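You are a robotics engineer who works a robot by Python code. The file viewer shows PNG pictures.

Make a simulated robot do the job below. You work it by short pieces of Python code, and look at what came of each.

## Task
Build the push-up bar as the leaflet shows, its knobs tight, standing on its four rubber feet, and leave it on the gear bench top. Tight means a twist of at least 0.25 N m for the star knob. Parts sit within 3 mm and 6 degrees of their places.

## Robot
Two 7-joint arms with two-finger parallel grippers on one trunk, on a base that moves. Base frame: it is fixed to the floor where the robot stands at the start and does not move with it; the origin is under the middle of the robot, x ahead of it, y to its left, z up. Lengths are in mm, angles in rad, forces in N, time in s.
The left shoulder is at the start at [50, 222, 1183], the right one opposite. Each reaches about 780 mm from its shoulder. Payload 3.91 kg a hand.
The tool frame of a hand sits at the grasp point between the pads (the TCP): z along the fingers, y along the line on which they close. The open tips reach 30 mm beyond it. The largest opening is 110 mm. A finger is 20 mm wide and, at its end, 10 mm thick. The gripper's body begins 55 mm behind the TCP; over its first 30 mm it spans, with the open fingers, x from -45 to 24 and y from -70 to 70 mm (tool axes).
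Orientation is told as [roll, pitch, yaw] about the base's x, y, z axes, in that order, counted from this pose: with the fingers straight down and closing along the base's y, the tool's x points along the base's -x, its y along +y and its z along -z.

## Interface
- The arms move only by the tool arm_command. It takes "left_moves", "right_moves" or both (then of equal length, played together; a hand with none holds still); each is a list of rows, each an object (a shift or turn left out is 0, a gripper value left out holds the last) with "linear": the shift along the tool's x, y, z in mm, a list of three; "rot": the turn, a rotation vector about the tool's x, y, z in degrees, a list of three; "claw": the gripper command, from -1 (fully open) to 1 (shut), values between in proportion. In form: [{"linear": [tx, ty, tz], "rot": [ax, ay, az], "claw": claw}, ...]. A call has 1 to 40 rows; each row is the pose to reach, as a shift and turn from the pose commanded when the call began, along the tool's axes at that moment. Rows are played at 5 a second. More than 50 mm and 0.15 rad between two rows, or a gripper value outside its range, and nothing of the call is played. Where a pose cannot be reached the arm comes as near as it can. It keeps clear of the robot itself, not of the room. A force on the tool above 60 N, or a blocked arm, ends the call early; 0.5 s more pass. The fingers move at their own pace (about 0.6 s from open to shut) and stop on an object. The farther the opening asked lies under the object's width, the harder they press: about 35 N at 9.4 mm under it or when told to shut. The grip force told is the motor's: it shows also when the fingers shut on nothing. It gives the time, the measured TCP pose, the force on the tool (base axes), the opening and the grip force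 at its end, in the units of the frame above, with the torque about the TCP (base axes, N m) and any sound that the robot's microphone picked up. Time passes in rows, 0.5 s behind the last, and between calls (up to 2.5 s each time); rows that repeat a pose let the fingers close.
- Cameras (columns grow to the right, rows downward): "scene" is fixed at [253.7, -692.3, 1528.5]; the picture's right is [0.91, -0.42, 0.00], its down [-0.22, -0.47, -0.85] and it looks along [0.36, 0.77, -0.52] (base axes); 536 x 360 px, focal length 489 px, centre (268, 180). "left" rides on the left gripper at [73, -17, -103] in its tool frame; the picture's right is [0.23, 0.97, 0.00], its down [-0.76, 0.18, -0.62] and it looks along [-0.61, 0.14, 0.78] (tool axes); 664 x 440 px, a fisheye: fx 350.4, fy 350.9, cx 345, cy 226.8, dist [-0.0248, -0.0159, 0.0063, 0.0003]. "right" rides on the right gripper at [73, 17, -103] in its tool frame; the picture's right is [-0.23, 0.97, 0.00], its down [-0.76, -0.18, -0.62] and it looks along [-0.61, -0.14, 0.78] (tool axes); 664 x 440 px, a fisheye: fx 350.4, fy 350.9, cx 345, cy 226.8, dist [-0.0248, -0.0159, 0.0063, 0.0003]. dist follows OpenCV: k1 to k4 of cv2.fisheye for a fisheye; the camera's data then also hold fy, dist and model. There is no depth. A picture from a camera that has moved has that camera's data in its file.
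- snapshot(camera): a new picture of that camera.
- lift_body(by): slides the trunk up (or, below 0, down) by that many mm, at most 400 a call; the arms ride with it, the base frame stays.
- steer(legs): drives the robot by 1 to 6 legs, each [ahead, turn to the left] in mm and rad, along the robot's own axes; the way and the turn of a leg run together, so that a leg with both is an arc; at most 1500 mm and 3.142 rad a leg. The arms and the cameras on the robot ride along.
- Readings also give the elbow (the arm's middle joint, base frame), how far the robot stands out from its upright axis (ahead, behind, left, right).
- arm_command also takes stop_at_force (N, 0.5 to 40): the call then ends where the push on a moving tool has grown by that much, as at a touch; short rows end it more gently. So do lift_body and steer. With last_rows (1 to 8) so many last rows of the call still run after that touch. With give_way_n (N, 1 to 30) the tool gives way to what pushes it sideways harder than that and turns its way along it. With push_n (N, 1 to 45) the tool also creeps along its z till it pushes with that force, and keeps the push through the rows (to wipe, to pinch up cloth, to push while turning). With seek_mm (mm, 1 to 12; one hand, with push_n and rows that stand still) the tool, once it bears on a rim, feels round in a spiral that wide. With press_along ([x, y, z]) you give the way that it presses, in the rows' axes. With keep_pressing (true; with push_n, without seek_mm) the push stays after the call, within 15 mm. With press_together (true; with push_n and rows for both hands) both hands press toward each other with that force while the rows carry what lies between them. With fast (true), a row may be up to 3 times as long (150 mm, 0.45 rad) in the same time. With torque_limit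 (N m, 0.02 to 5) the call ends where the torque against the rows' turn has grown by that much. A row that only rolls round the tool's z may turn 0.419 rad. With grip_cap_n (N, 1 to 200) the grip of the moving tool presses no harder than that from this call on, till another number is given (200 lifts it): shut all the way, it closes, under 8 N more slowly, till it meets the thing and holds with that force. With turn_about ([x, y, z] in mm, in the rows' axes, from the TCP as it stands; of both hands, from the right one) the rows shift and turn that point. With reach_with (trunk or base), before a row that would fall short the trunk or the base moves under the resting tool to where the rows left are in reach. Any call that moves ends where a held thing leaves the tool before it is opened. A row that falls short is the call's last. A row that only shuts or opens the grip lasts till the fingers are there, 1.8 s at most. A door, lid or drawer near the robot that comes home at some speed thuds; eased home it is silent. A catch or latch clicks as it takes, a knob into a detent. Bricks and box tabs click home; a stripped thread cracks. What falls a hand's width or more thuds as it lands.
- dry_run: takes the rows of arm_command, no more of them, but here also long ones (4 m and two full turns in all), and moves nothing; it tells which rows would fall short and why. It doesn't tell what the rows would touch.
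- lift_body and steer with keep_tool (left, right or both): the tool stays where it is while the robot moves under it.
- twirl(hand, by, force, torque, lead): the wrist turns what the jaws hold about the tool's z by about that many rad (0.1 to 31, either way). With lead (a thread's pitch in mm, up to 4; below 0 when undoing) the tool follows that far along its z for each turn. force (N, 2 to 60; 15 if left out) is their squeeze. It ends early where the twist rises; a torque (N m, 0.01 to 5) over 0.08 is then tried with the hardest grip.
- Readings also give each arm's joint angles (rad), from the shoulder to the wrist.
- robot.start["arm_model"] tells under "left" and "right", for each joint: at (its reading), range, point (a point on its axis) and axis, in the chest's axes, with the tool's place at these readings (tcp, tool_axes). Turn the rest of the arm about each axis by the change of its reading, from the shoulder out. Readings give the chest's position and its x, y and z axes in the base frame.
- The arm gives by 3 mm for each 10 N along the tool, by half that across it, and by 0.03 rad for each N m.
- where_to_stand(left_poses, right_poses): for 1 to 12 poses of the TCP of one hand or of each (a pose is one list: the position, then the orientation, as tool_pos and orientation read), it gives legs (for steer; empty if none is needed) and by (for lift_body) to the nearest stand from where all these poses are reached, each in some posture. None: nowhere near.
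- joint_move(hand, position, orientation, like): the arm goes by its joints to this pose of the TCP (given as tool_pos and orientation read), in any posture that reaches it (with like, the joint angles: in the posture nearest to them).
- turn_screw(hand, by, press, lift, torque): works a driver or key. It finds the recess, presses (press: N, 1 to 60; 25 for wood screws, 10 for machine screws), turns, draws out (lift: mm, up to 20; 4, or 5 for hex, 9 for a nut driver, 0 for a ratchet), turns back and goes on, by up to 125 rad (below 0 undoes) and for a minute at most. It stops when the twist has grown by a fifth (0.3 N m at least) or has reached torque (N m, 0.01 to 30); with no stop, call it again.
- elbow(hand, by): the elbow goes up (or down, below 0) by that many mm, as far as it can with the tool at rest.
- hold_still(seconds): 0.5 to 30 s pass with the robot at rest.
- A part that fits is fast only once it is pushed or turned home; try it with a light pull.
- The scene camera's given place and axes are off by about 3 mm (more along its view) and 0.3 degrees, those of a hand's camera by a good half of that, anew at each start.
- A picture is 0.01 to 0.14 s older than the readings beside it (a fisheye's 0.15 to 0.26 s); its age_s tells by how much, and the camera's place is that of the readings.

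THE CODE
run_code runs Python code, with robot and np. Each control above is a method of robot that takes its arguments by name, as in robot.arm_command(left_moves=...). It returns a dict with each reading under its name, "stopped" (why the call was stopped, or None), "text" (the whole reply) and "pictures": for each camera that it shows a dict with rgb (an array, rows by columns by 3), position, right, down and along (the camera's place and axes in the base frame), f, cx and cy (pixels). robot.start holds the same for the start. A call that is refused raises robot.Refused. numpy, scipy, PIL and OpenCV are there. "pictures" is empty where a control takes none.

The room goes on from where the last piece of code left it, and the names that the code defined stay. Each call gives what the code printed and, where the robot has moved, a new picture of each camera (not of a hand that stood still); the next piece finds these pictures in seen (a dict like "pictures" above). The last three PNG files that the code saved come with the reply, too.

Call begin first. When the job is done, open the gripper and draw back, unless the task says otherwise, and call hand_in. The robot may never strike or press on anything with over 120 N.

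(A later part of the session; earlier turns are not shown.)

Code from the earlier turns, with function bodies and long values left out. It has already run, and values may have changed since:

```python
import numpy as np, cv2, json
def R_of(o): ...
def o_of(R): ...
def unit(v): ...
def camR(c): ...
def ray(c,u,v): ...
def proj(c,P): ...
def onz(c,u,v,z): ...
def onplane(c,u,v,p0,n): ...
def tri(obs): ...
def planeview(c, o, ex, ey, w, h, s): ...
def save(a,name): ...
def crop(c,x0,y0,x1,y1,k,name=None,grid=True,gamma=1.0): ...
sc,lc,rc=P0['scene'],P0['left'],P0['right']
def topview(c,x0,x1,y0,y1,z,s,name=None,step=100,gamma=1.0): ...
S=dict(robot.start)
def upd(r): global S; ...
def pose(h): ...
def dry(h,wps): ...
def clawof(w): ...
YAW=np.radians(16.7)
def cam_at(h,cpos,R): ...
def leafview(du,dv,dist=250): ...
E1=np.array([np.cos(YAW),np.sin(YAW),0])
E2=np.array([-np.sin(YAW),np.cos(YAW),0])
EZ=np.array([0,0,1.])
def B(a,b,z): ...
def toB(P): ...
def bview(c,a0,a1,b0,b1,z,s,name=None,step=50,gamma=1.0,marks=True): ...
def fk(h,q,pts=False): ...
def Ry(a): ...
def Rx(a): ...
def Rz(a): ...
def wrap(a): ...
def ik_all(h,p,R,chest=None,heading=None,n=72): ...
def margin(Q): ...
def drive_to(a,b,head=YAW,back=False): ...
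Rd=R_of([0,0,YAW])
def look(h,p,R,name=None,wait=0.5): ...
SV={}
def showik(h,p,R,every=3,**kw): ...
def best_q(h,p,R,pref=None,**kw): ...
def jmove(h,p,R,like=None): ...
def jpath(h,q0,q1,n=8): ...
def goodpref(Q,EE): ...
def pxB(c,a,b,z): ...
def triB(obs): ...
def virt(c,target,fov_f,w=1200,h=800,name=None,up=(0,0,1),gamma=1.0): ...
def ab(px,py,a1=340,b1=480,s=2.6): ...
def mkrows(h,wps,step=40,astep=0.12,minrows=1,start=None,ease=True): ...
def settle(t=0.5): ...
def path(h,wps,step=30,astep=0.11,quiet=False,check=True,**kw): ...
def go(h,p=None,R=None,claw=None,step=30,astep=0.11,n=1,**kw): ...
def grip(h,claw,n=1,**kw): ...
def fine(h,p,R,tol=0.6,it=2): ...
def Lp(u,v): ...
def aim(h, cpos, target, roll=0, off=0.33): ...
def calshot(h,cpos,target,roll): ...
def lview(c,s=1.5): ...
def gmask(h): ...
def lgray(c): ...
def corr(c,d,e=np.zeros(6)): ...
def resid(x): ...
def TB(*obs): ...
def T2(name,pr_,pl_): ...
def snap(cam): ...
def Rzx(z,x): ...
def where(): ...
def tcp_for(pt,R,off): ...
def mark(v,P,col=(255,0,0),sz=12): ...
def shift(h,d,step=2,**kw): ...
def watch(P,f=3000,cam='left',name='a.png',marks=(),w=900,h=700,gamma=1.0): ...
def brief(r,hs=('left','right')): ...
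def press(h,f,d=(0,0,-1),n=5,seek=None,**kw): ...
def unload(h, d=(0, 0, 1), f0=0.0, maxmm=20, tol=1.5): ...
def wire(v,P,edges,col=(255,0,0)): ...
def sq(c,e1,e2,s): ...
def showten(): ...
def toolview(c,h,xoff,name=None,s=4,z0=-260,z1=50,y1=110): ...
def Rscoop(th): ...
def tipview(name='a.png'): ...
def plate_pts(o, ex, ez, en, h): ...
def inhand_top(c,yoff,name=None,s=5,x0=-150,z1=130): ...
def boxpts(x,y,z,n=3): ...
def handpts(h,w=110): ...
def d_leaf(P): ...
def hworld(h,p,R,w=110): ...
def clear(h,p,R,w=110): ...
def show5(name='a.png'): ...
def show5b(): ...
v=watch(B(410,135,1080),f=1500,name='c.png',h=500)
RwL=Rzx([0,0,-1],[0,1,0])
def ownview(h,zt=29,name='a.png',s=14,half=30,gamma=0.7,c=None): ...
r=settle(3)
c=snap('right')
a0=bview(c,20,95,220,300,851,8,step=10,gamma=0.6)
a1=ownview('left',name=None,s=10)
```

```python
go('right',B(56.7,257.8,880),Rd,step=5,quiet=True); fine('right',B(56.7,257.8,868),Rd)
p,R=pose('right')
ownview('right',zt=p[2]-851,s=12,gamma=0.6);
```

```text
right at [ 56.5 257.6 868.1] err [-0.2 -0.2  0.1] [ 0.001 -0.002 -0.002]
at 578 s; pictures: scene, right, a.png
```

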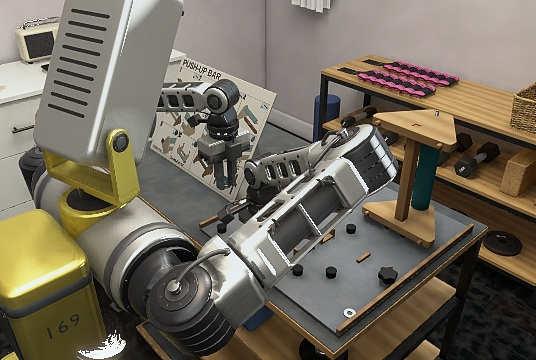

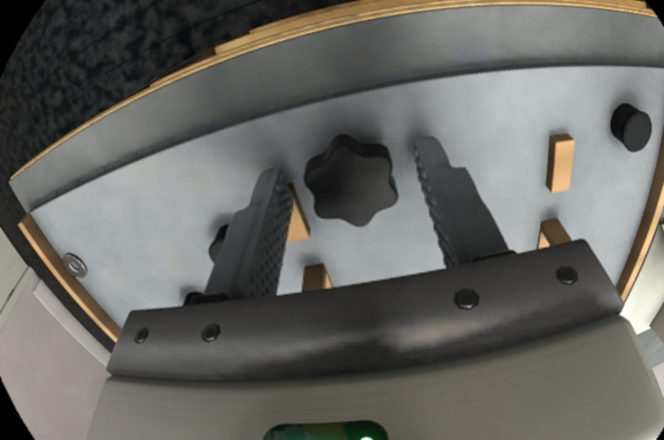

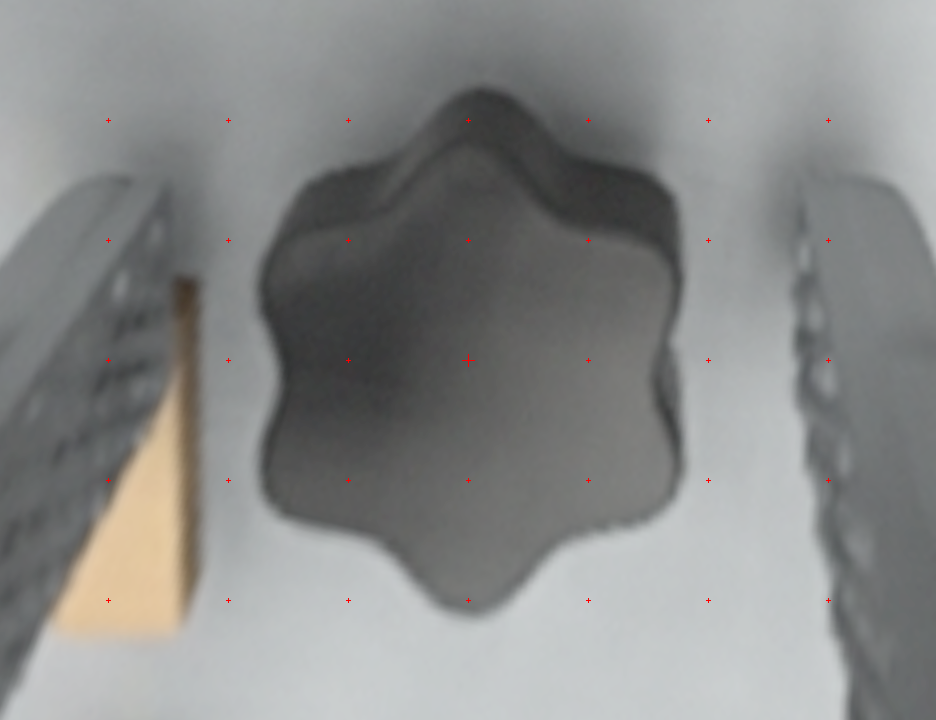

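```python
shift('right',[1.3,0,-0.5],step=1); settle()
grip('right',1,n=3); p,R=pose('right'); GK=(p,R); KZ=p[2]-829; print('boss bottom at tool z',KZ)
shift('right',[0,0,30],step=3); go('right',B(60,200,980),Rd,quiet=True); settle()
ownview('right',zt=KZ-22,s=12,gamma=0.6);
```

```text
right B [ 55.7 257.6 868.4] z [ 0.002 -0.    -1.   ] x [-1.     0.002 -0.002] F [ 0.1  0.1 -0.2] T [-0.02 -0.01  0.03] w 55.9 g 0.0
right B [ 55.9 257.3 868.1] z [-0.004  0.004 -1.   ] x [-1.     0.002  0.004] F [ 0.2 -0.1 -0.1] T [-0.01  0.    0.01] w 34.6 g 34.7
boss bottom at tool z 39.10000000000002
right B [ 58.  257.6 898.5] z [-0.004  0.004 -1.   ] x [-1.     0.002  0.004] F [-0.2 -0.3  0.1] T [ 0.02 -0.04  0.  ] w 34.6 g 34.6
at 584 s; pictures: scene, right, a.png
```

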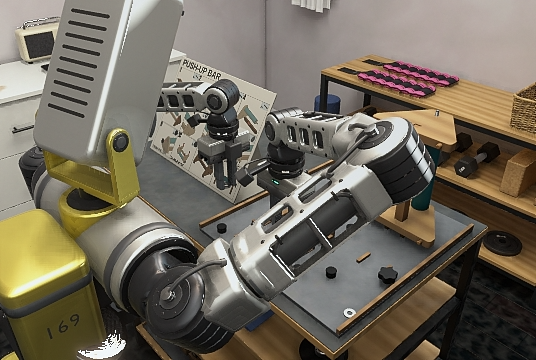

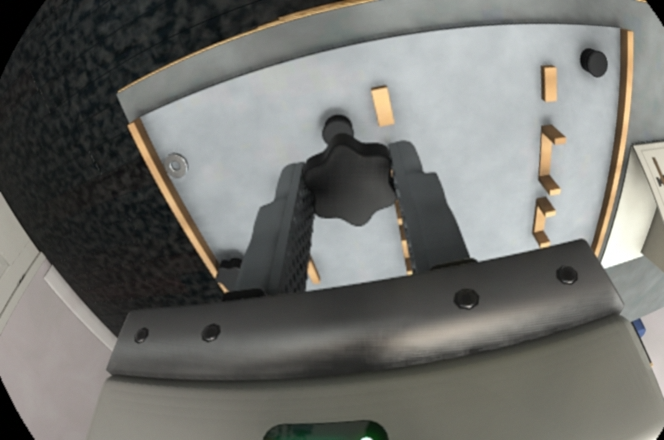

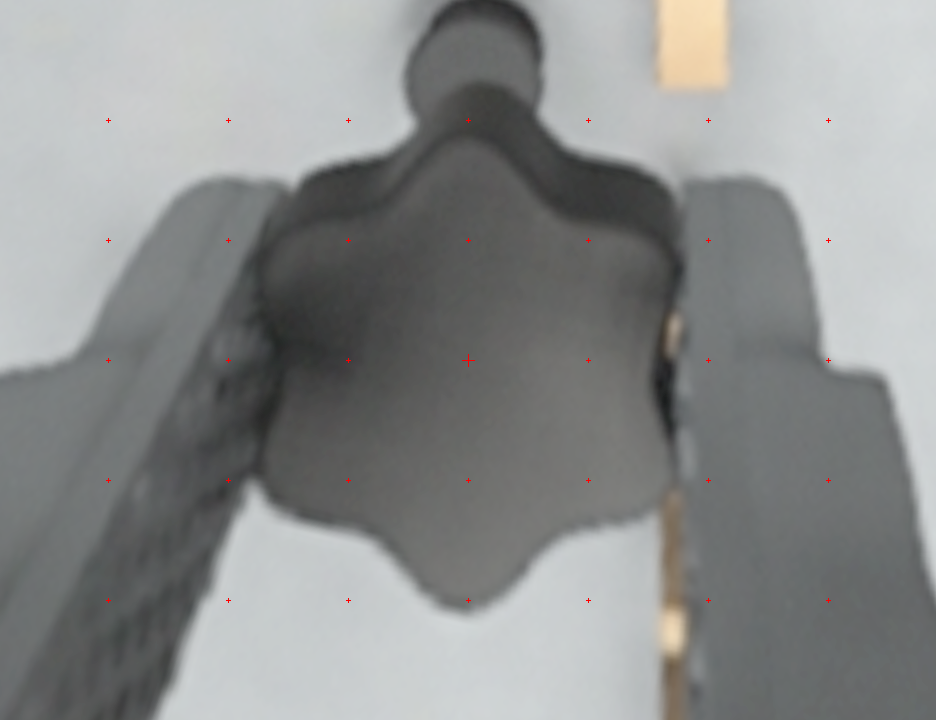

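```python
go('right',B(20,60,1030),Rd,quiet=True,step=20)
go('left',B(20,440,1030),Rd,quiet=True,step=20)
r=upd(robot.lift_body(by=135)); brief(r); where()
r=upd(robot.steer(legs=[[-260,0]])); brief(r); where()
print(S['left_joint angles'],S['right_joint angles'])
ownview('left',s=10);
```

```text
left B [  20.2  438.9 1163.9] z [ 0.001 -0.005 -1.   ] x [-1.     0.001 -0.001] F [ 0.5  0.2 -0.6] T [-0.01  0.01  0.03] w 21.4 g 19.8
right B [  19.6   61.9 1164.6] z [ 0.    -0.001 -1.   ] x [-1.    -0.004 -0.   ] F [0.4 0.1 0. ] T [ 0.03  0.   -0.01] w 34.6 g 34.7
base [-305.4  249.3    0. ] 0.5 chest [-310.5  249.9 1220.3] [378.0, 293.0, 511.0, 510.0]
left B [-240.6  436.2 1164.7] z [ 0.001 -0.003 -1.   ] x [-1.     0.001 -0.001] F [-0.5  0.3  0. ] T [-0.03 -0.04 -0.02] w 21.4 g 20.9
right B [-241.8   59.4 1166.3] z [-0.001 -0.003 -1.   ] x [-1.    -0.003  0.001] F [-0.5  0.2  0.1] T [ 0.03 -0.01 -0.03] w 34.6 g 35.1
base [-570.6  244.6    0. ] 0.0 chest [-571.2  247.3 1218.6] [377.0, 293.0, 511.0, 510.0]
[1.899, 0.934, -1.436, 2.147, 1.96, -1.785, 1.258] [2.421, 0.888, -2.033, 2.157, 2.121, -1.501, 1.127]
at 595 s; pictures: scene, right, left, a.png
```

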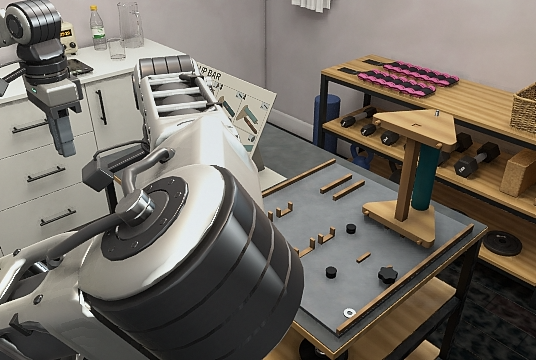

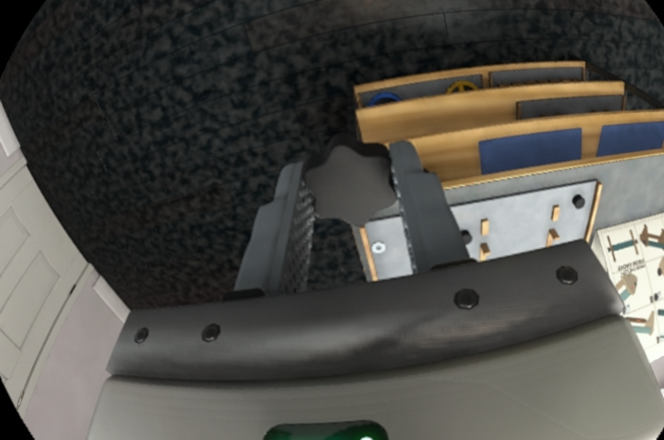

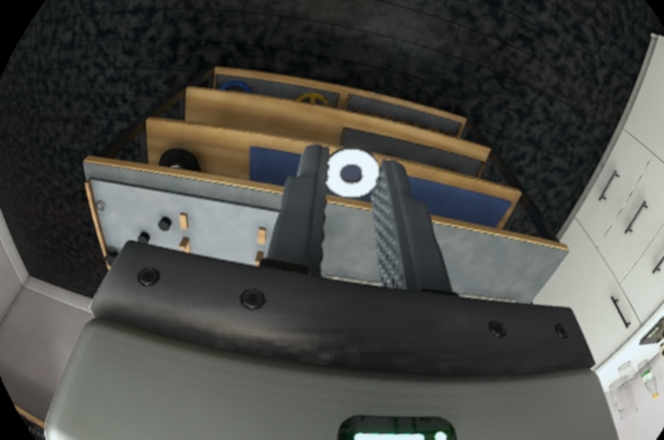

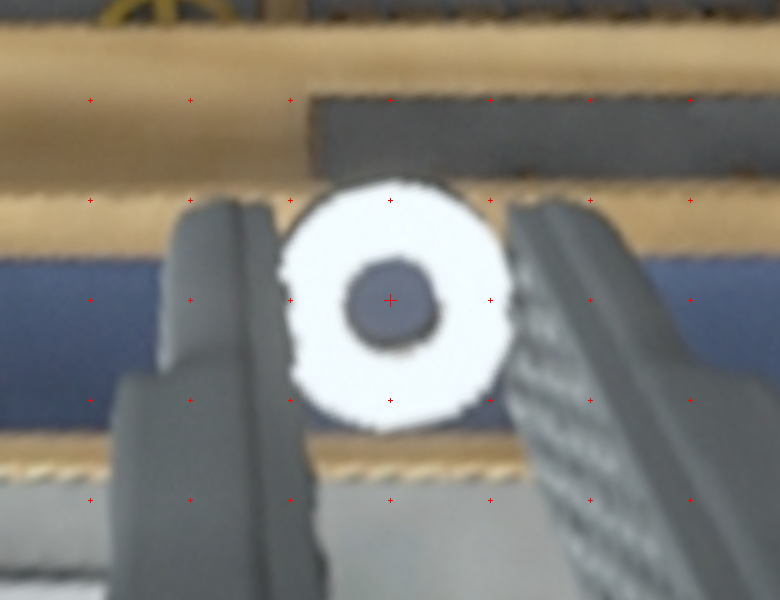

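```python
def turn_to(head_deg):
    th=S['robot x, y, heading'][2]; r=upd(robot.steer(legs=[[0,float(wrap(YAW+np.radians(head_deg)-th))]])); 
    if r.get('stopped'): print(r['stopped'])
    where()
def fwd(d,**kw):
    r=upd(robot.steer(legs=[[float(d),0]],**kw))
    if r.get('stopped'): print(r['stopped'])
    where()
turn_to(-90)
p0_,R0_=pose('right')
go('right',p0_-E2*100+EZ*100,Rzx([0,-1,0.1],[0,0,-1]),quiet=True); settle()
c=snap('right'); v=virt(c,sc['position'],400,900,600); mark(v,sc['position']); save(v['rgb'],'a.png')
go('right',p0_,R0_,quiet=True)
```

```text
base [-573.2  249.5    0. ] -91.6 chest [-570.9  247.2 1218.6] [378.0, 293.0, 511.0, 509.0]
Traceback (most recent call last):
  File "code80", line 12, in <module>
    go('right',p0_-E2*100+EZ*100,Rzx([0,-1,0.1],[0,0,-1]),quiet=True); settle()
    ~~^^^^^^^^^^^^^^^^^^^^^^^^^^^^^^^^^^^^^^^^^^^^^^^^^^^^^^^^^^^^^^^
  File "code24", line 42, in go
    return path(h,[dict(p=p,R=R,claw=claw,n=n)],step,astep,**kw)
  File "code24", line 37, in path
    if 'every row' not in t: raise RuntimeError('DRY '+t)
                             ^^^^^^^^^^^^^^^^^^^^^^^^^^^^
RuntimeError: DRY right hand would fall short: row 11, 12, 13, 14, 15, 16, 17, 18, 19 (row 11: joint 4 at its end (1 is at the shoulder); short by 7.0 mm and 0.105 rad; the last pose is in reach with the trunk moved by -100.0 mm; with reach_with the robot looks for a place from which the rows are in reach)
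at 599 s; pictures: scene, right, left
```

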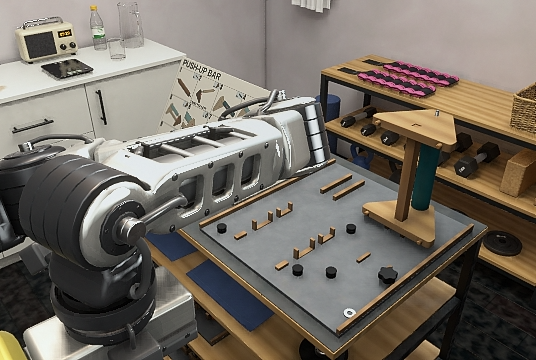

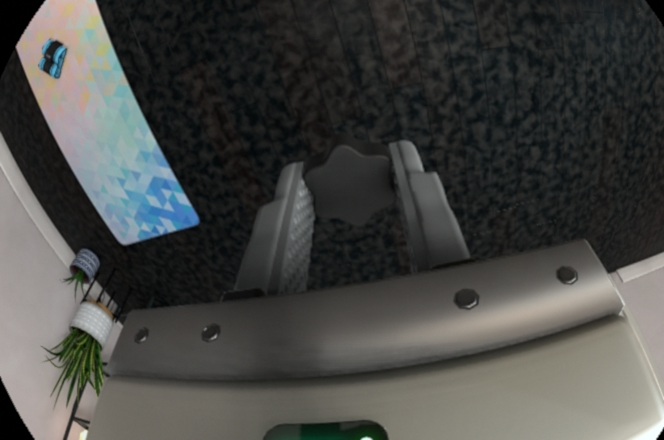

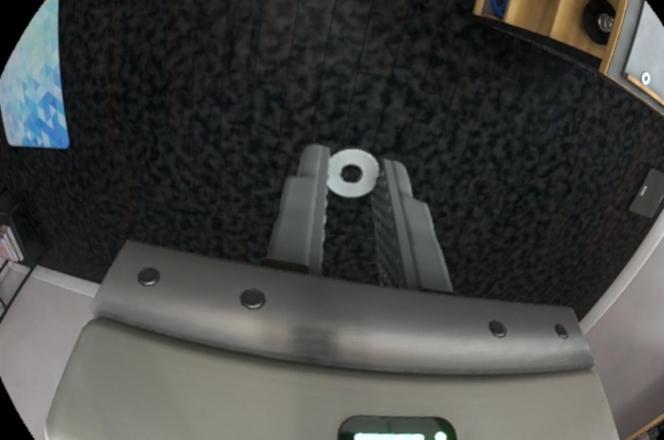

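```python
go('right',p0_-E2*200+EZ*30,Rzx([0.3,-1,0.3],[0,0,-1]),quiet=True); settle()
c=snap('right'); v=virt(c,sc['position'],400,900,600); mark(v,sc['position']); save(v['rgb'],'a.png'); print(toB(c['position']))
go('right',p0_,R0_,quiet=True); print(S['right_joint angles'])
print([toB(onz(seen['right'],u,w,0)) for u,w in ((198,222),(122,244),(100,0))])
```

```text
[-778.  -198.3 1095.3]
[2.417, 0.887, -2.023, 2.155, 2.121, -1.506, 1.138]
[array([-1701.1,  -769. ,     0. ]), array([-2283.7,  -775.2,     0. ]), array([-1666.7,   401.1,     0. ])]
at 609 s; pictures: scene, a.png
```

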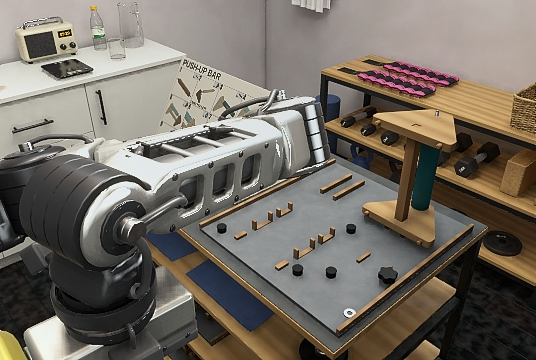

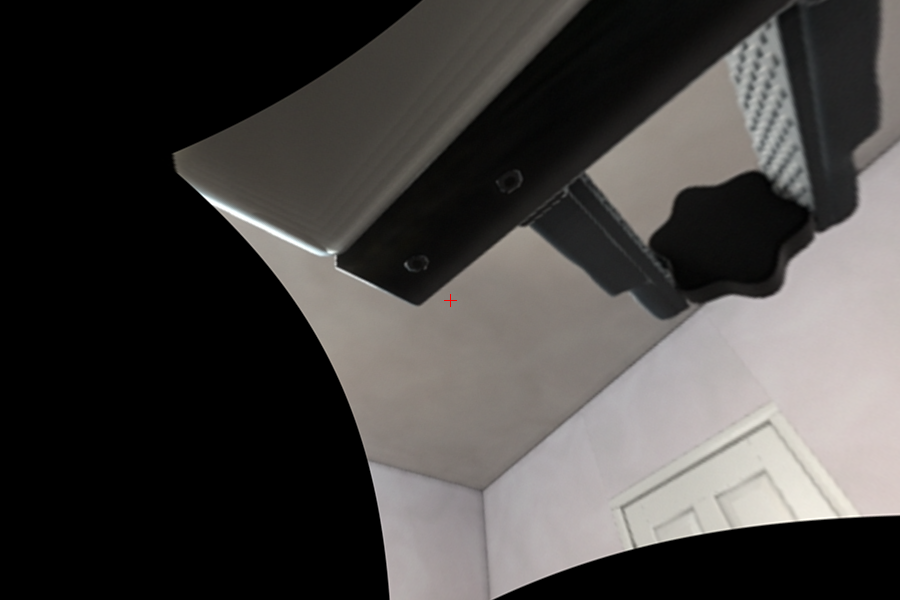

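```python
def basepos(): 
    x,y,th=S['robot x, y, heading']; q=toB([x,y,0]); return q[0],q[1],np.degrees(wrap(th-YAW))
fwd(880); turn_to(0)
a,b,hd=basepos(); fwd(310-a); turn_to(90)
brief(S)
```

```text
base [-602.1 -640.7    0. ] -92.1 chest [-604.2 -642.  1219. ] [378.0, 293.0, 511.0, 509.0]
base [-601.5 -642.4    0. ] -1.2 chest [-604.1 -642.  1219. ] [378.0, 293.0, 511.0, 509.0]
base [ 327.4 -652.1    0. ] -0.5 chest [ 329.6 -656.  1219.6] [378.0, 293.0, 511.0, 509.0]
base [ 331.4 -655.7    0. ] 92.4 chest [ 330.  -655.9 1219.6] [378.0, 293.0, 511.0, 509.0]
left B [ 129.2 -330.5 1164.2] z [ 0.004  0.002 -1.   ] x [ 0.035 -0.999 -0.002] F [-0.4 -0.5 -0.5] T [ 0.02  0.04 -0.01] w 21.4 g 20.6
right B [ 503.9 -317.3 1165.3] z [ 0.002  0.002 -1.   ] x [ 0.039 -0.999 -0.002] F [ 0.1 -0.6 -0.2] T [-0.02 -0.03 -0.01] w 34.6 g 34.7
at 628 s; pictures: scene, right, left
```

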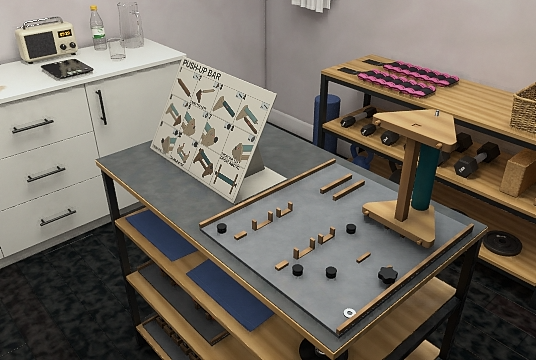

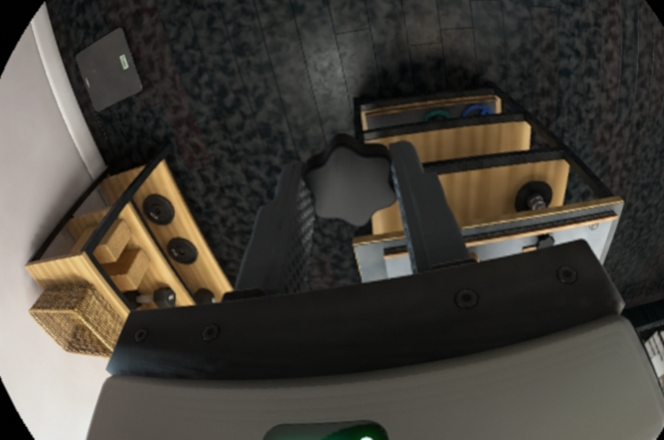

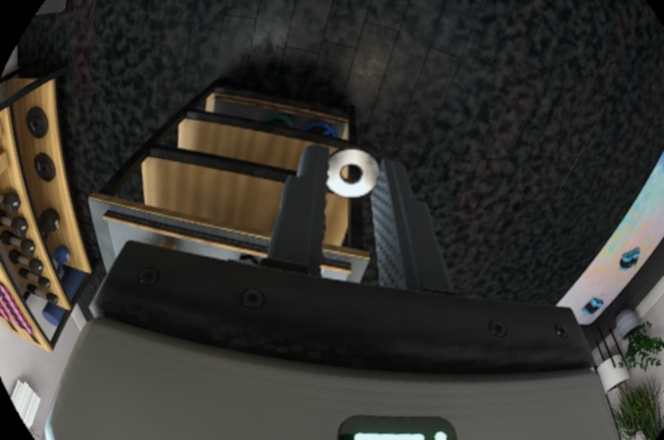

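```python
for h in ('left','right'):
    p,R=pose(h); go(h,p+EZ*25,R,quiet=True)
settle(); cl=snap('left'); cr=snap('right')
save(np.hstack([bview(c,-60,620,-100,200,821,1.5) for c in (cl,cr)]),'a.png')
fwd(300,stop_at_force=10); a,b,hd=basepos(); fwd(-305-b,stop_at_force=10); brief(S)
```

```text
base [ 317.5 -359.3    0. ] 92.5 chest [ 317.8 -359.4 1219.7] [378.0, 293.0, 508.0, 506.0]
base [ 314.8 -304.2    0. ] 92.2 chest [ 314.9 -307.3 1219.8] [378.0, 293.0, 508.0, 506.0]
left B [ 115.2   18.3 1188.4] z [ 0.005  0.    -1.   ] x [ 0.03 -1.   -0.  ] F [ 0.2 -0.4  0. ] T [-0.    0.02 -0.01] w 21.4 g 20.8
right B [ 491.1   31.2 1189.9] z [ 0.004  0.002 -1.   ] x [ 0.033 -0.999 -0.002] F [0.8 0.1 0. ] T [-0.01  0.    0.02] w 34.6 g 35.4
at 638 s; pictures: scene, right, left, a.png
```

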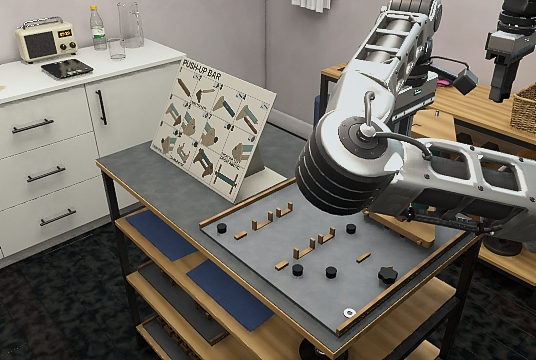

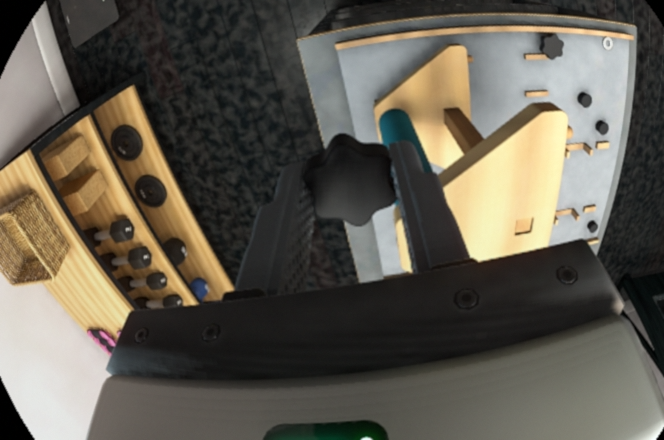

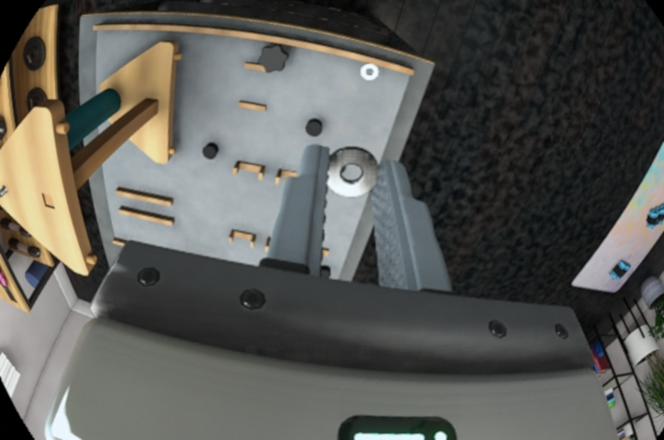

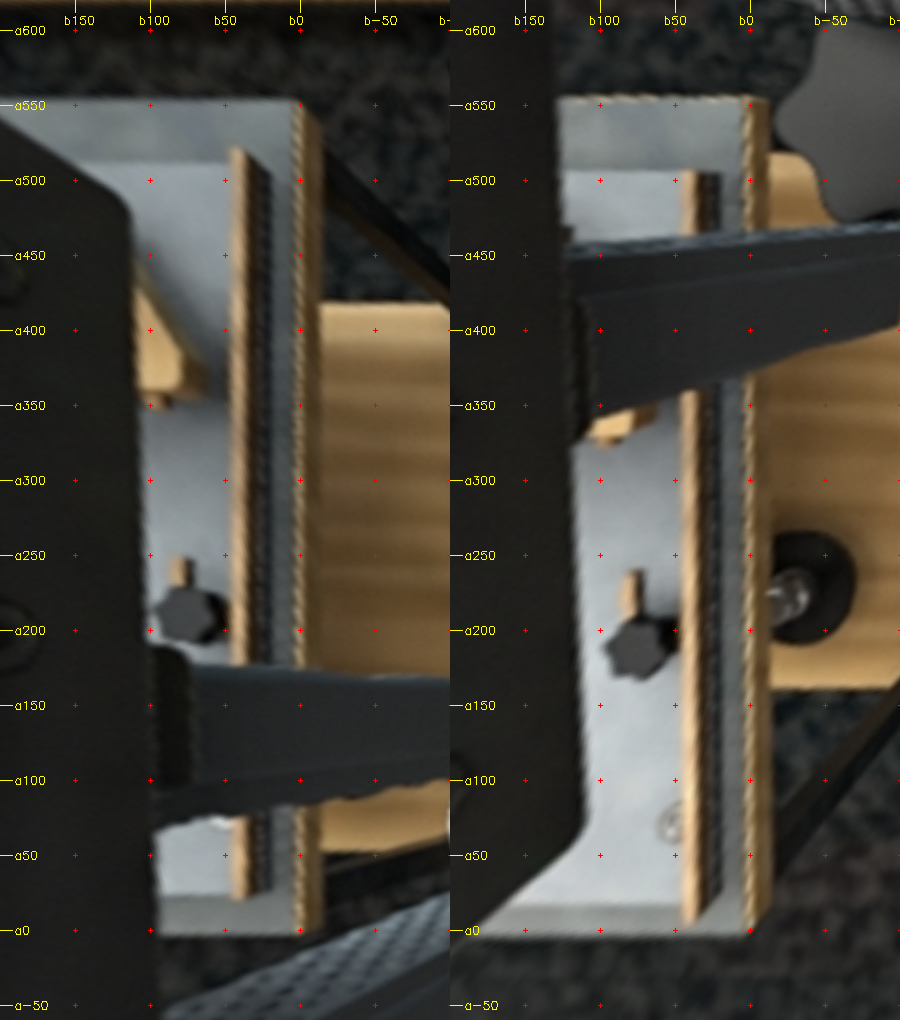

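```python
Rd2=Rzx([0,0,-1],[0,-1,0])
STOP_=B(449.3,135.2,1111.8)
pr_,Rr_=aim('right',B(690,20,1135),STOP_,0,off=0.17); print(toB(pr_))
go('right',B(620,10,1200),Rd2,quiet=True)
go('right',pr_,Rr_); print(S['right_joint angles'],toB(S['right_elbow']))
Rw=Rzx([0,0,-1],[-0.5,-0.866,0])
clear('left',STOP_+EZ*40,Rw,24)
go('left',STOP_+EZ*75,Rw,step=25); print(S['left_joint angles'],toB(S['left_elbow']))
go('left',STOP_+EZ*42,Rw,step=10,quiet=True); fine('left',STOP_+EZ*40,Rw)
def show6(h,o,tip,zt,name='a.png',f=3500,gam=0.7):
    c=snap(h); co=snap(o); p,R=c['tp'],c['tR']
    zs=(R.T@(tip-p))[2]
    a0=ownview(h,zt=zs,name=None,s=10,half=28,c=c,gamma=gam)
    v=virt(co,tip,f,600,560,gamma=gam); mark(v,tip,(0,255,0)); mark(v,p+R@np.array([0,0,zt]))
    save(np.hstack([a0,v['rgb']]),name); print('tip in tool',(R.T@(tip-p)).round(1)); return c,v
c,v=show6('left','right',STOP_,30)
```

```text
[ 590.8   86.3 1179.5]
right B [ 591.3   87.9 1178.2] z [-0.874  0.417 -0.251] x [ 0.227 -0.108 -0.968] F [ 0.5 -0.2 -1. ] T [-0.    0.03 -0.01] w 34.6 g 34.9
[2.459, 1.827, -2.279, 2.046, 2.515, -0.93, -1.059] [ 826.4 -264.  1158.1]
clear: leaflet 349 lowest 1122 other hand 69
left B [ 448.9  135.5 1186.1] z [-0.002 -0.001 -1.   ] x [-0.498 -0.867  0.002] F [-0.4  0.7 -0.5] T [ 0.05 -0.02  0.01] w 21.4 g 20.7
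[1.902, -0.372, -1.459, 0.731, 1.789, -1.792, 0.586] [ 208.1   -6.9 1309.9]
left at [ 447.8  134.7 1153. ] err [-1.5 -0.5  1.2] [ 0.006 -0.005 -0.004]
tip in tool [-0.1 -0.6 41.5]
at 653 s; pictures: scene, right, left, a.png
```

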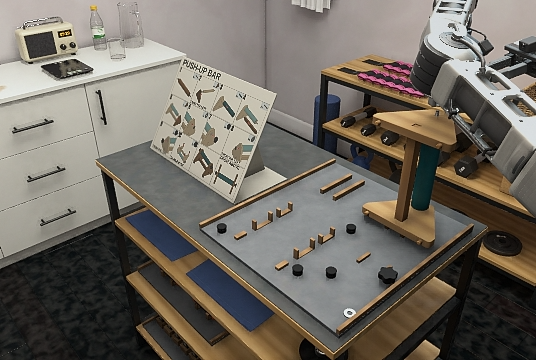

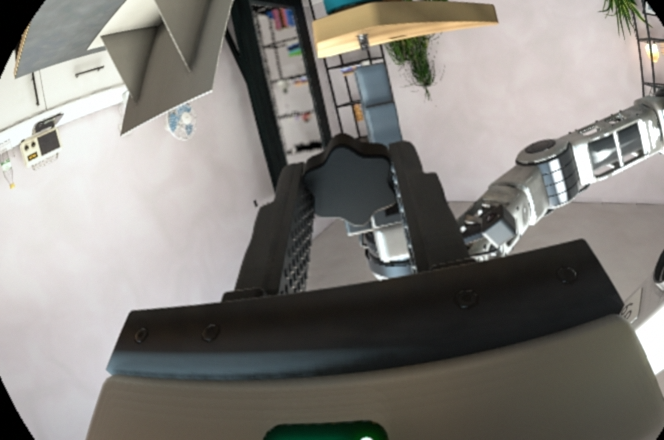

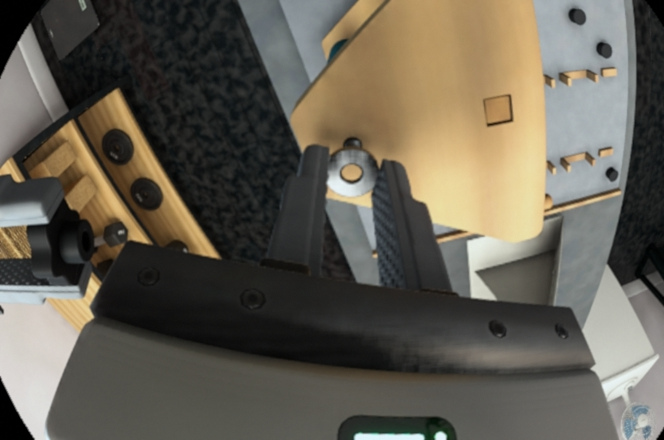

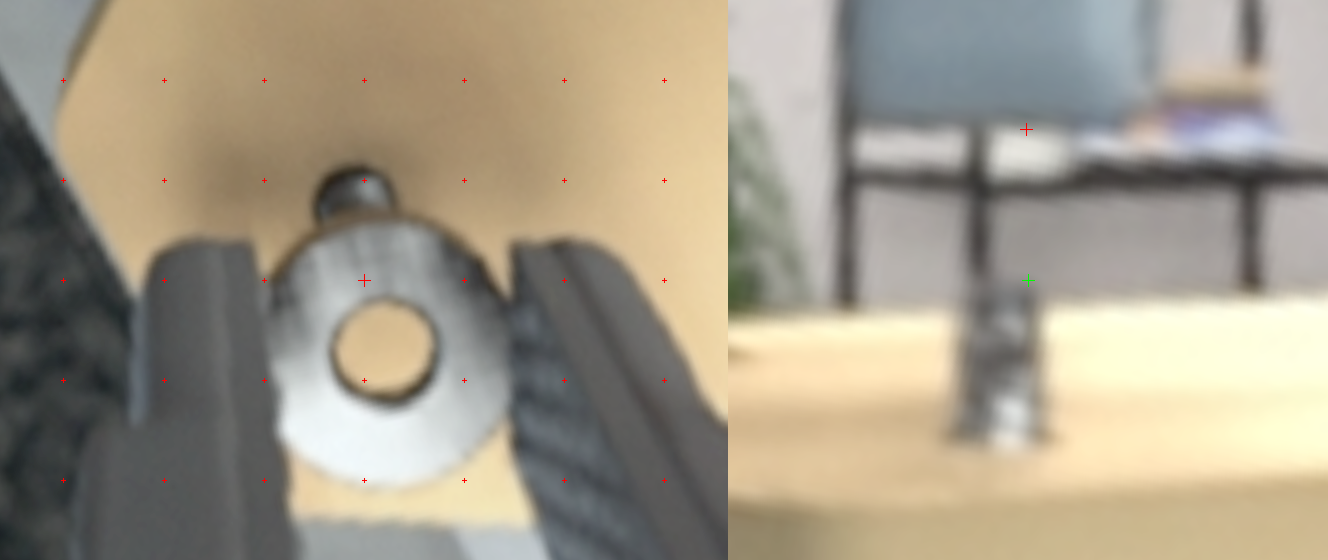

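```python
shift('left',[0,0,-8],step=1.5); settle(); c,v=show6('left','right',STOP_,30,name='b.png')
```

```text
left B [ 449.3  134.5 1144.5] z [ 0.004  0.005 -1.   ] x [-0.502 -0.865 -0.006] F [-0.4  0.7 -0.5] T [-0.01  0.03 -0.01] w 21.4 g 20.2
tip in tool [-0.4  0.9 32.8]
at 655 s; pictures: scene, left, b.png
```

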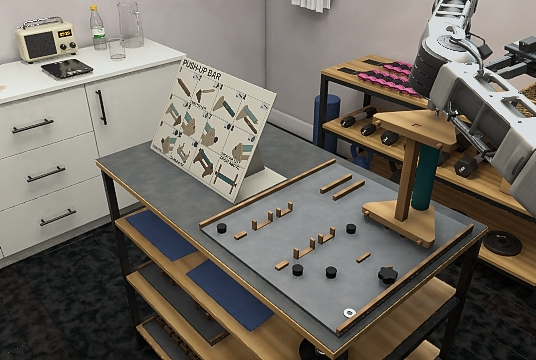

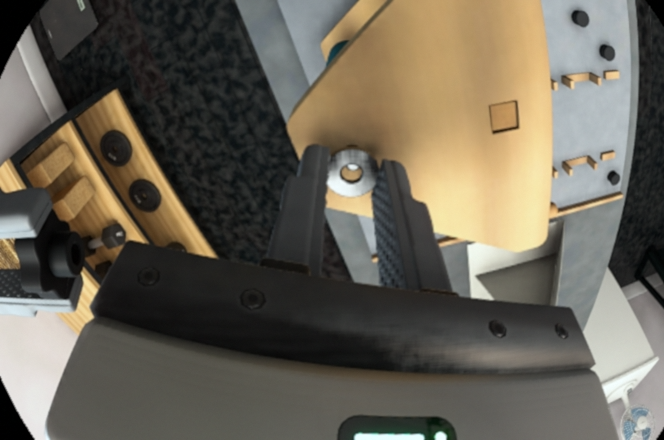

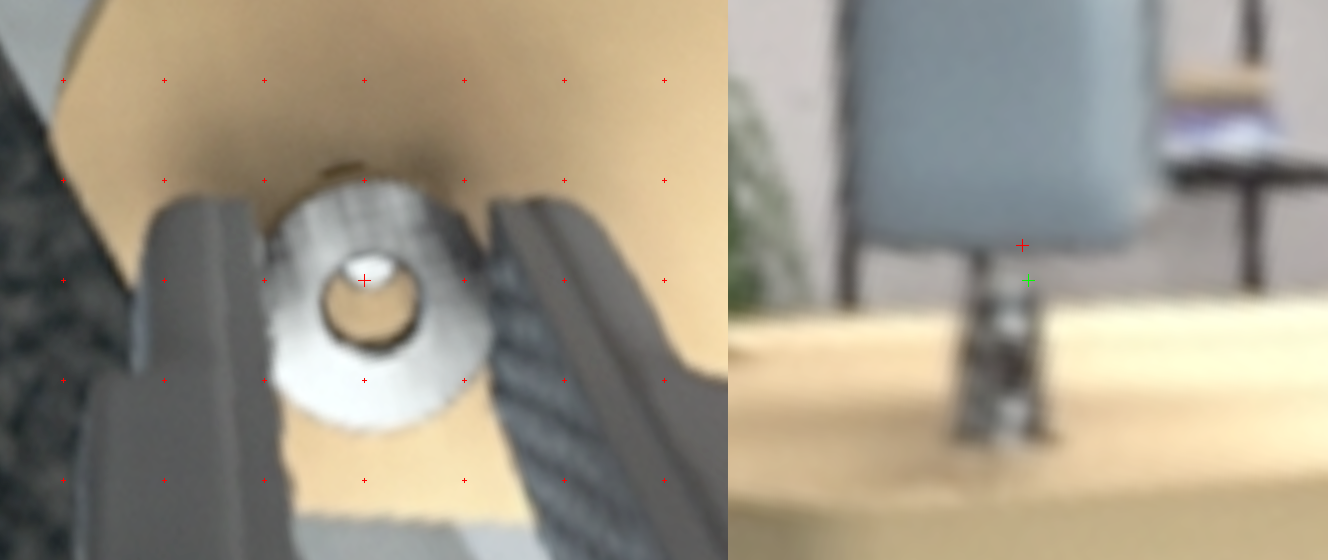

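```python
shift('left',[-0.3,-0.5,-19],step=1,stop_at_force=2.5); r=settle(); brief(r,('left',)); c,v=show6('left','right',STOP_,30,name='b.png')
```

```text
left B [ 448.   134.2 1129.7] z [ 0.006  0.004 -1.   ] x [-0.502 -0.865 -0.006] F [0.2 0.5 0.9] T [ 0.   -0.05 -0.05] w 21.4 g 20.1
   t 659.5 | stopped in row 19 (left hand): the force on the tool changed by as much as was asked; the commanded pose now lies on the row's line, as far along as the tool got
left B [ 447.8  134.8 1130. ] z [ 0.006  0.004 -1.   ] x [-0.503 -0.864 -0.006] F [-0.4 -0.1  0.1] T [ 0.03 -0.03 -0.01] w 21.4 g 20.9
tip in tool [-0.9 -0.5 17.6]
at 660 s; pictures: scene, left, b.png
```

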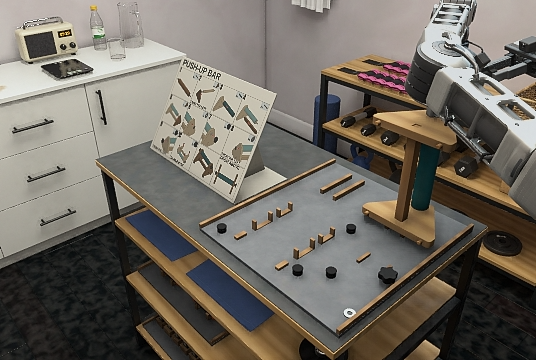

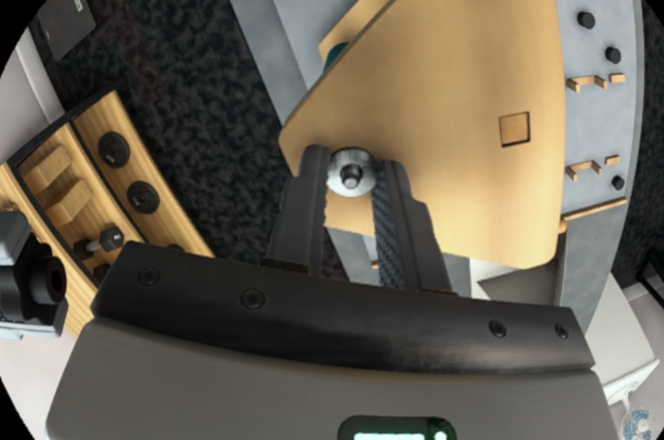

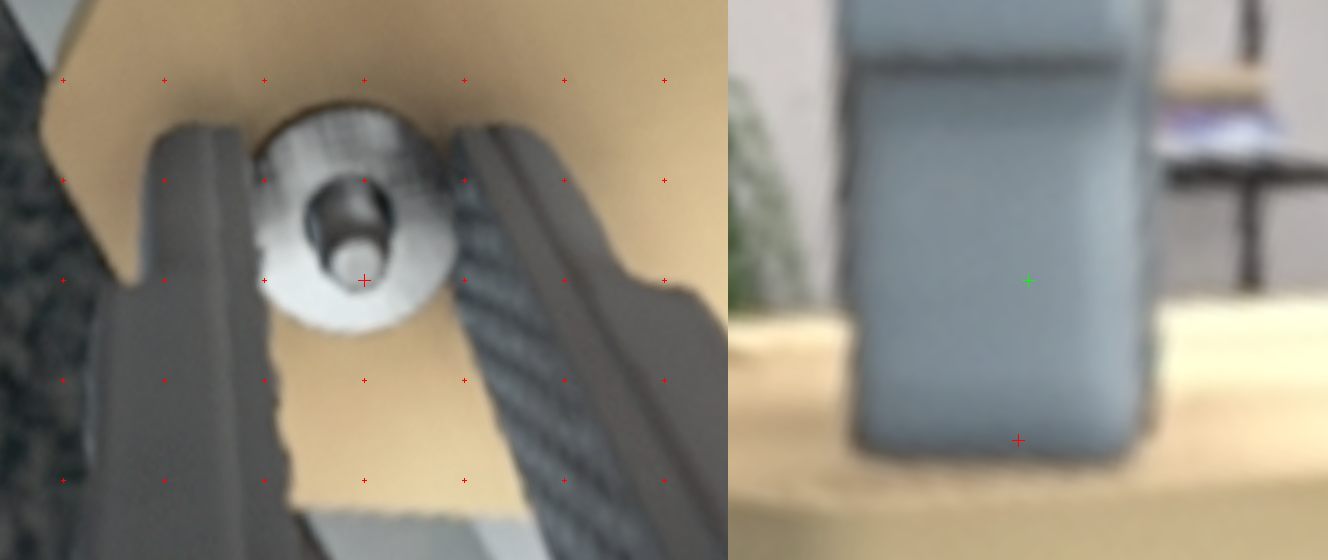

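```python
shift('left',[0,0,1],step=1,quiet=True); grip('left',clawof(36),grip_cap_n=200); shift('left',[0,0,45],step=5,quiet=True)
settle(); a0=ownview('left',zt=pose('left')[0][2]-1101,s=8,name=None)
go('left',B(270,90,1170),Rzx([0,0,-1],[0,-1,0]),quiet=True,claw=clawof(50))
Rh=Rzx([1,0,0],[0,0,1])
go('left',B(240,120,1130),Rzx([0.7,0.2,-0.7],[0,-1,0]),quiet=True); print(S['left_joint angles'])
go('left',B(260,135,1080),Rh,quiet=True); print(S['left_joint angles'],toB(S['left_elbow']))
go('left',B(310,135,1060),Rh,step=15,quiet=True); fine('left',B(310,135,1060),Rh)
c=snap('left'); v=virt(c,B(400,135,1080),1000,700,480)
wire(v,sq(B(371.3,135,1081),E1,E2,22)+sq(B(371.3,135,1020),E1,E2,22),[(0,4),(1,5),(2,6),(3,7)]); mark(v,STOP_)
save(np.hstack([a0,v['rgb']]),'a.png')
```

```text
left B [ 447.9  134.8 1130.4] z [ 0.006  0.004 -1.   ] x [-0.502 -0.865 -0.006] F [1.1 0.2 1. ] T [-0.02  0.02 -0.01] w 35.4 g 0.0
[1.463, 0.866, -1.286, 1.995, 1.768, -1.002, 1.124]
[0.791, 0.719, -0.939, 1.658, 2.513, -0.881, 1.695] [ -98.   -98.8 1064.4]
left at [ 310.5  135.4 1061.3] err [0.5 0.4 1.3] [ 0.007 -0.002  0.006]
at 677 s; pictures: scene, left, a.png
```

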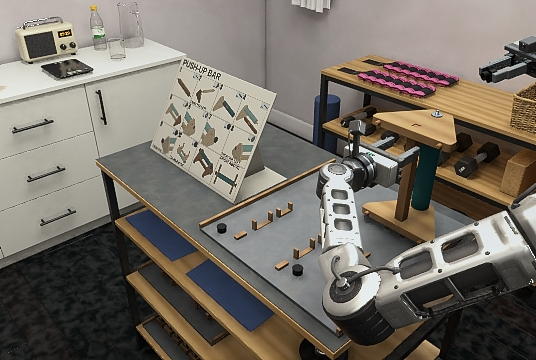

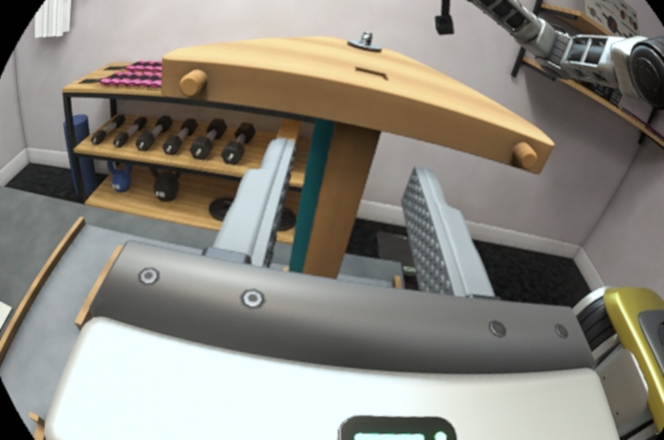

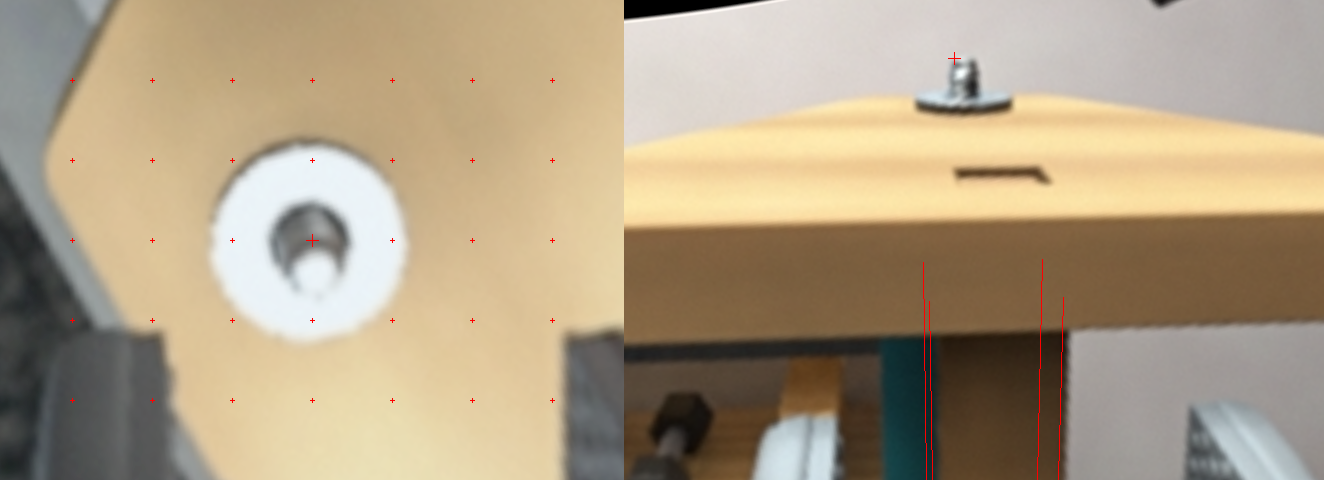

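```python
go('left',B(362,133.9,1059),Rh,step=6,stop_at_force=3); fine('left',B(362,133.9,1059),Rh)
grip('left',clawof(28)); grip('left',1); r=settle(); brief(r,('left',))
STOP_=B(449,133.8,1111.5)
p,R=pose('right'); print(S['right_joint angles'])
go('right',B(600,20,1200),Rd2,quiet=True); print(S['right_joint angles'])
r=go('right',B(500,90,1200),Rd2); print(S['right_joint angles'],toB(S['right_elbow'])); print([l for l in r['text'].split('\n') if 'allow' in l])
```

```text
left B [ 361.9  134.8 1058.6] z [ 1.    -0.007 -0.001] x [ 0.001 -0.     1.   ] F [-0.1  0.2  0.3] T [ 0.03 -0.04  0.  ] w 50.5 g 0.0
left at [ 361.7  133.4 1057.8] err [-0.3 -0.5 -1.2] [-0.003 -0.005 -0.002]
left B [ 361.6  133.3 1057.9] z [ 1.    -0.003  0.004] x [-0.004  0.004  1.   ] F [-0.1 -0.5 -0.2] T [ 0.02 -0.01 -0.01] w 28.5 g 0.1
left B [ 361.5  133.4 1057.8] z [1.    0.    0.004] x [-0.004  0.004  1.   ] F [-0.7  0.5  0. ] T [ 0.02 -0.01  0.02] w 21.6 g 34.9
left B [ 361.6  133.4 1057.8] z [1.    0.    0.003] x [-0.003  0.003  1.   ] F [ 0.   0.4 -0.3] T [ 0.01 -0.    0.01] w 21.6 g 35.3
[2.456, 1.833, -2.29, 2.044, 2.515, -0.929, -1.072]
[2.37, 1.248, -1.834, 2.105, 2.046, -1.871, 0.935]
right B [ 500.    91.1 1200.2] z [-0.001  0.003 -1.   ] x [-0.001 -1.    -0.003] F [0.2 0.2 0.1] T [-0.01 -0.01 -0.03] w 34.6 g 34.8
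[2.234, 0.838, -1.829, 1.866, 2.056, -1.681, 1.04] [ 738.8  -69.7 1348.9]
["right joints allow a turn about the tool's z of: [2.269, -4.189]"]
at 690 s; pictures: scene, right, left
```

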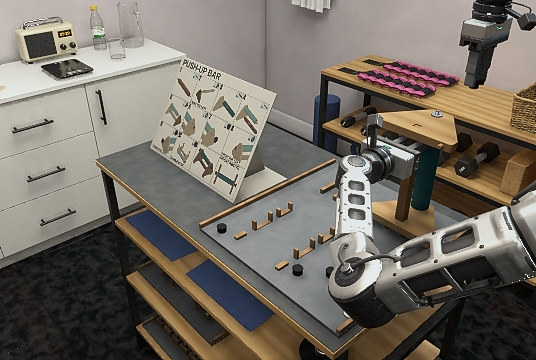

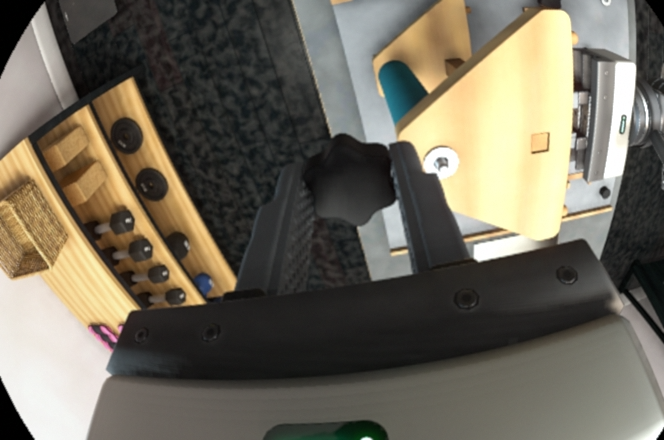

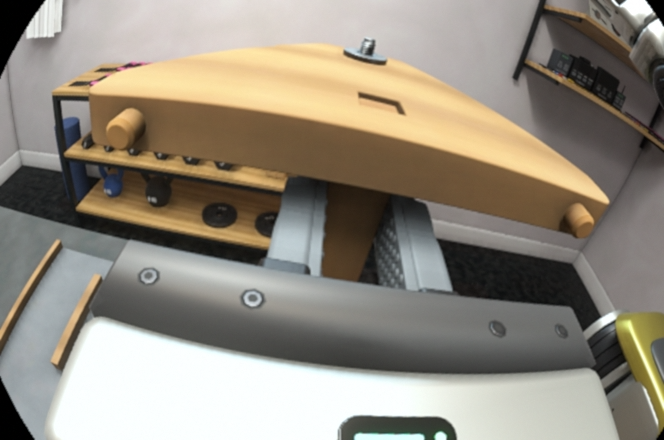

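```python
def roll(R,a): return R@Rz(a)
go('right',STOP_+EZ*70,Rd2,step=20,quiet=True); go('right',STOP_+EZ*44,Rd2,step=6,quiet=True); fine('right',STOP_+EZ*44,Rd2)
def side(tip,f=2600,h='right',o='left',zt=39,w=440,hh=400,gam=0.6):
    c=snap(o); p,R=pose(h); v=virt(c,tip,f,w,hh,gamma=gam); mark(v,tip,(0,255,0)); mark(v,p+R@np.array([0,0,zt])); return v
ims=[side(STOP_)['rgb']]; print(toB(pose('right')[0]))
own=[ownview('right',zt=pose('right')[0][2]-1101,s=5.6,name=None,half=30)]
for ang in (-np.pi/2,-np.pi):
    go('right',STOP_+EZ*44,roll(Rd2,ang),astep=0.14,quiet=True); fine('right',STOP_+EZ*44,roll(Rd2,ang))
    ims.append(side(STOP_)['rgb']); own.append(ownview('right',zt=pose('right')[0][2]-1101,s=5.6,name=None,half=30))
save(np.hstack(ims),'a.png'); save(np.hstack(own),'b.png'); print(S['right_joint angles'])
```

```text
right at [ 450.   131.4 1154.9] err [ 1.  -2.4 -0.6] [-0.001 -0.004  0.001]
[ 450.   131.4 1154.9]
right at [ 449.7  133.3 1155.5] err [ 0.7 -0.5  0. ] [ 0.001  0.001 -0.003]
right at [ 450.   135.2 1156.9] err [1.  1.4 1.4] [ 0.002  0.006 -0.003]
[1.874, 0.674, -1.555, 1.723, 1.836, -1.731, -2.026]
at 707 s; pictures: scene, right, a.png, b.png
```

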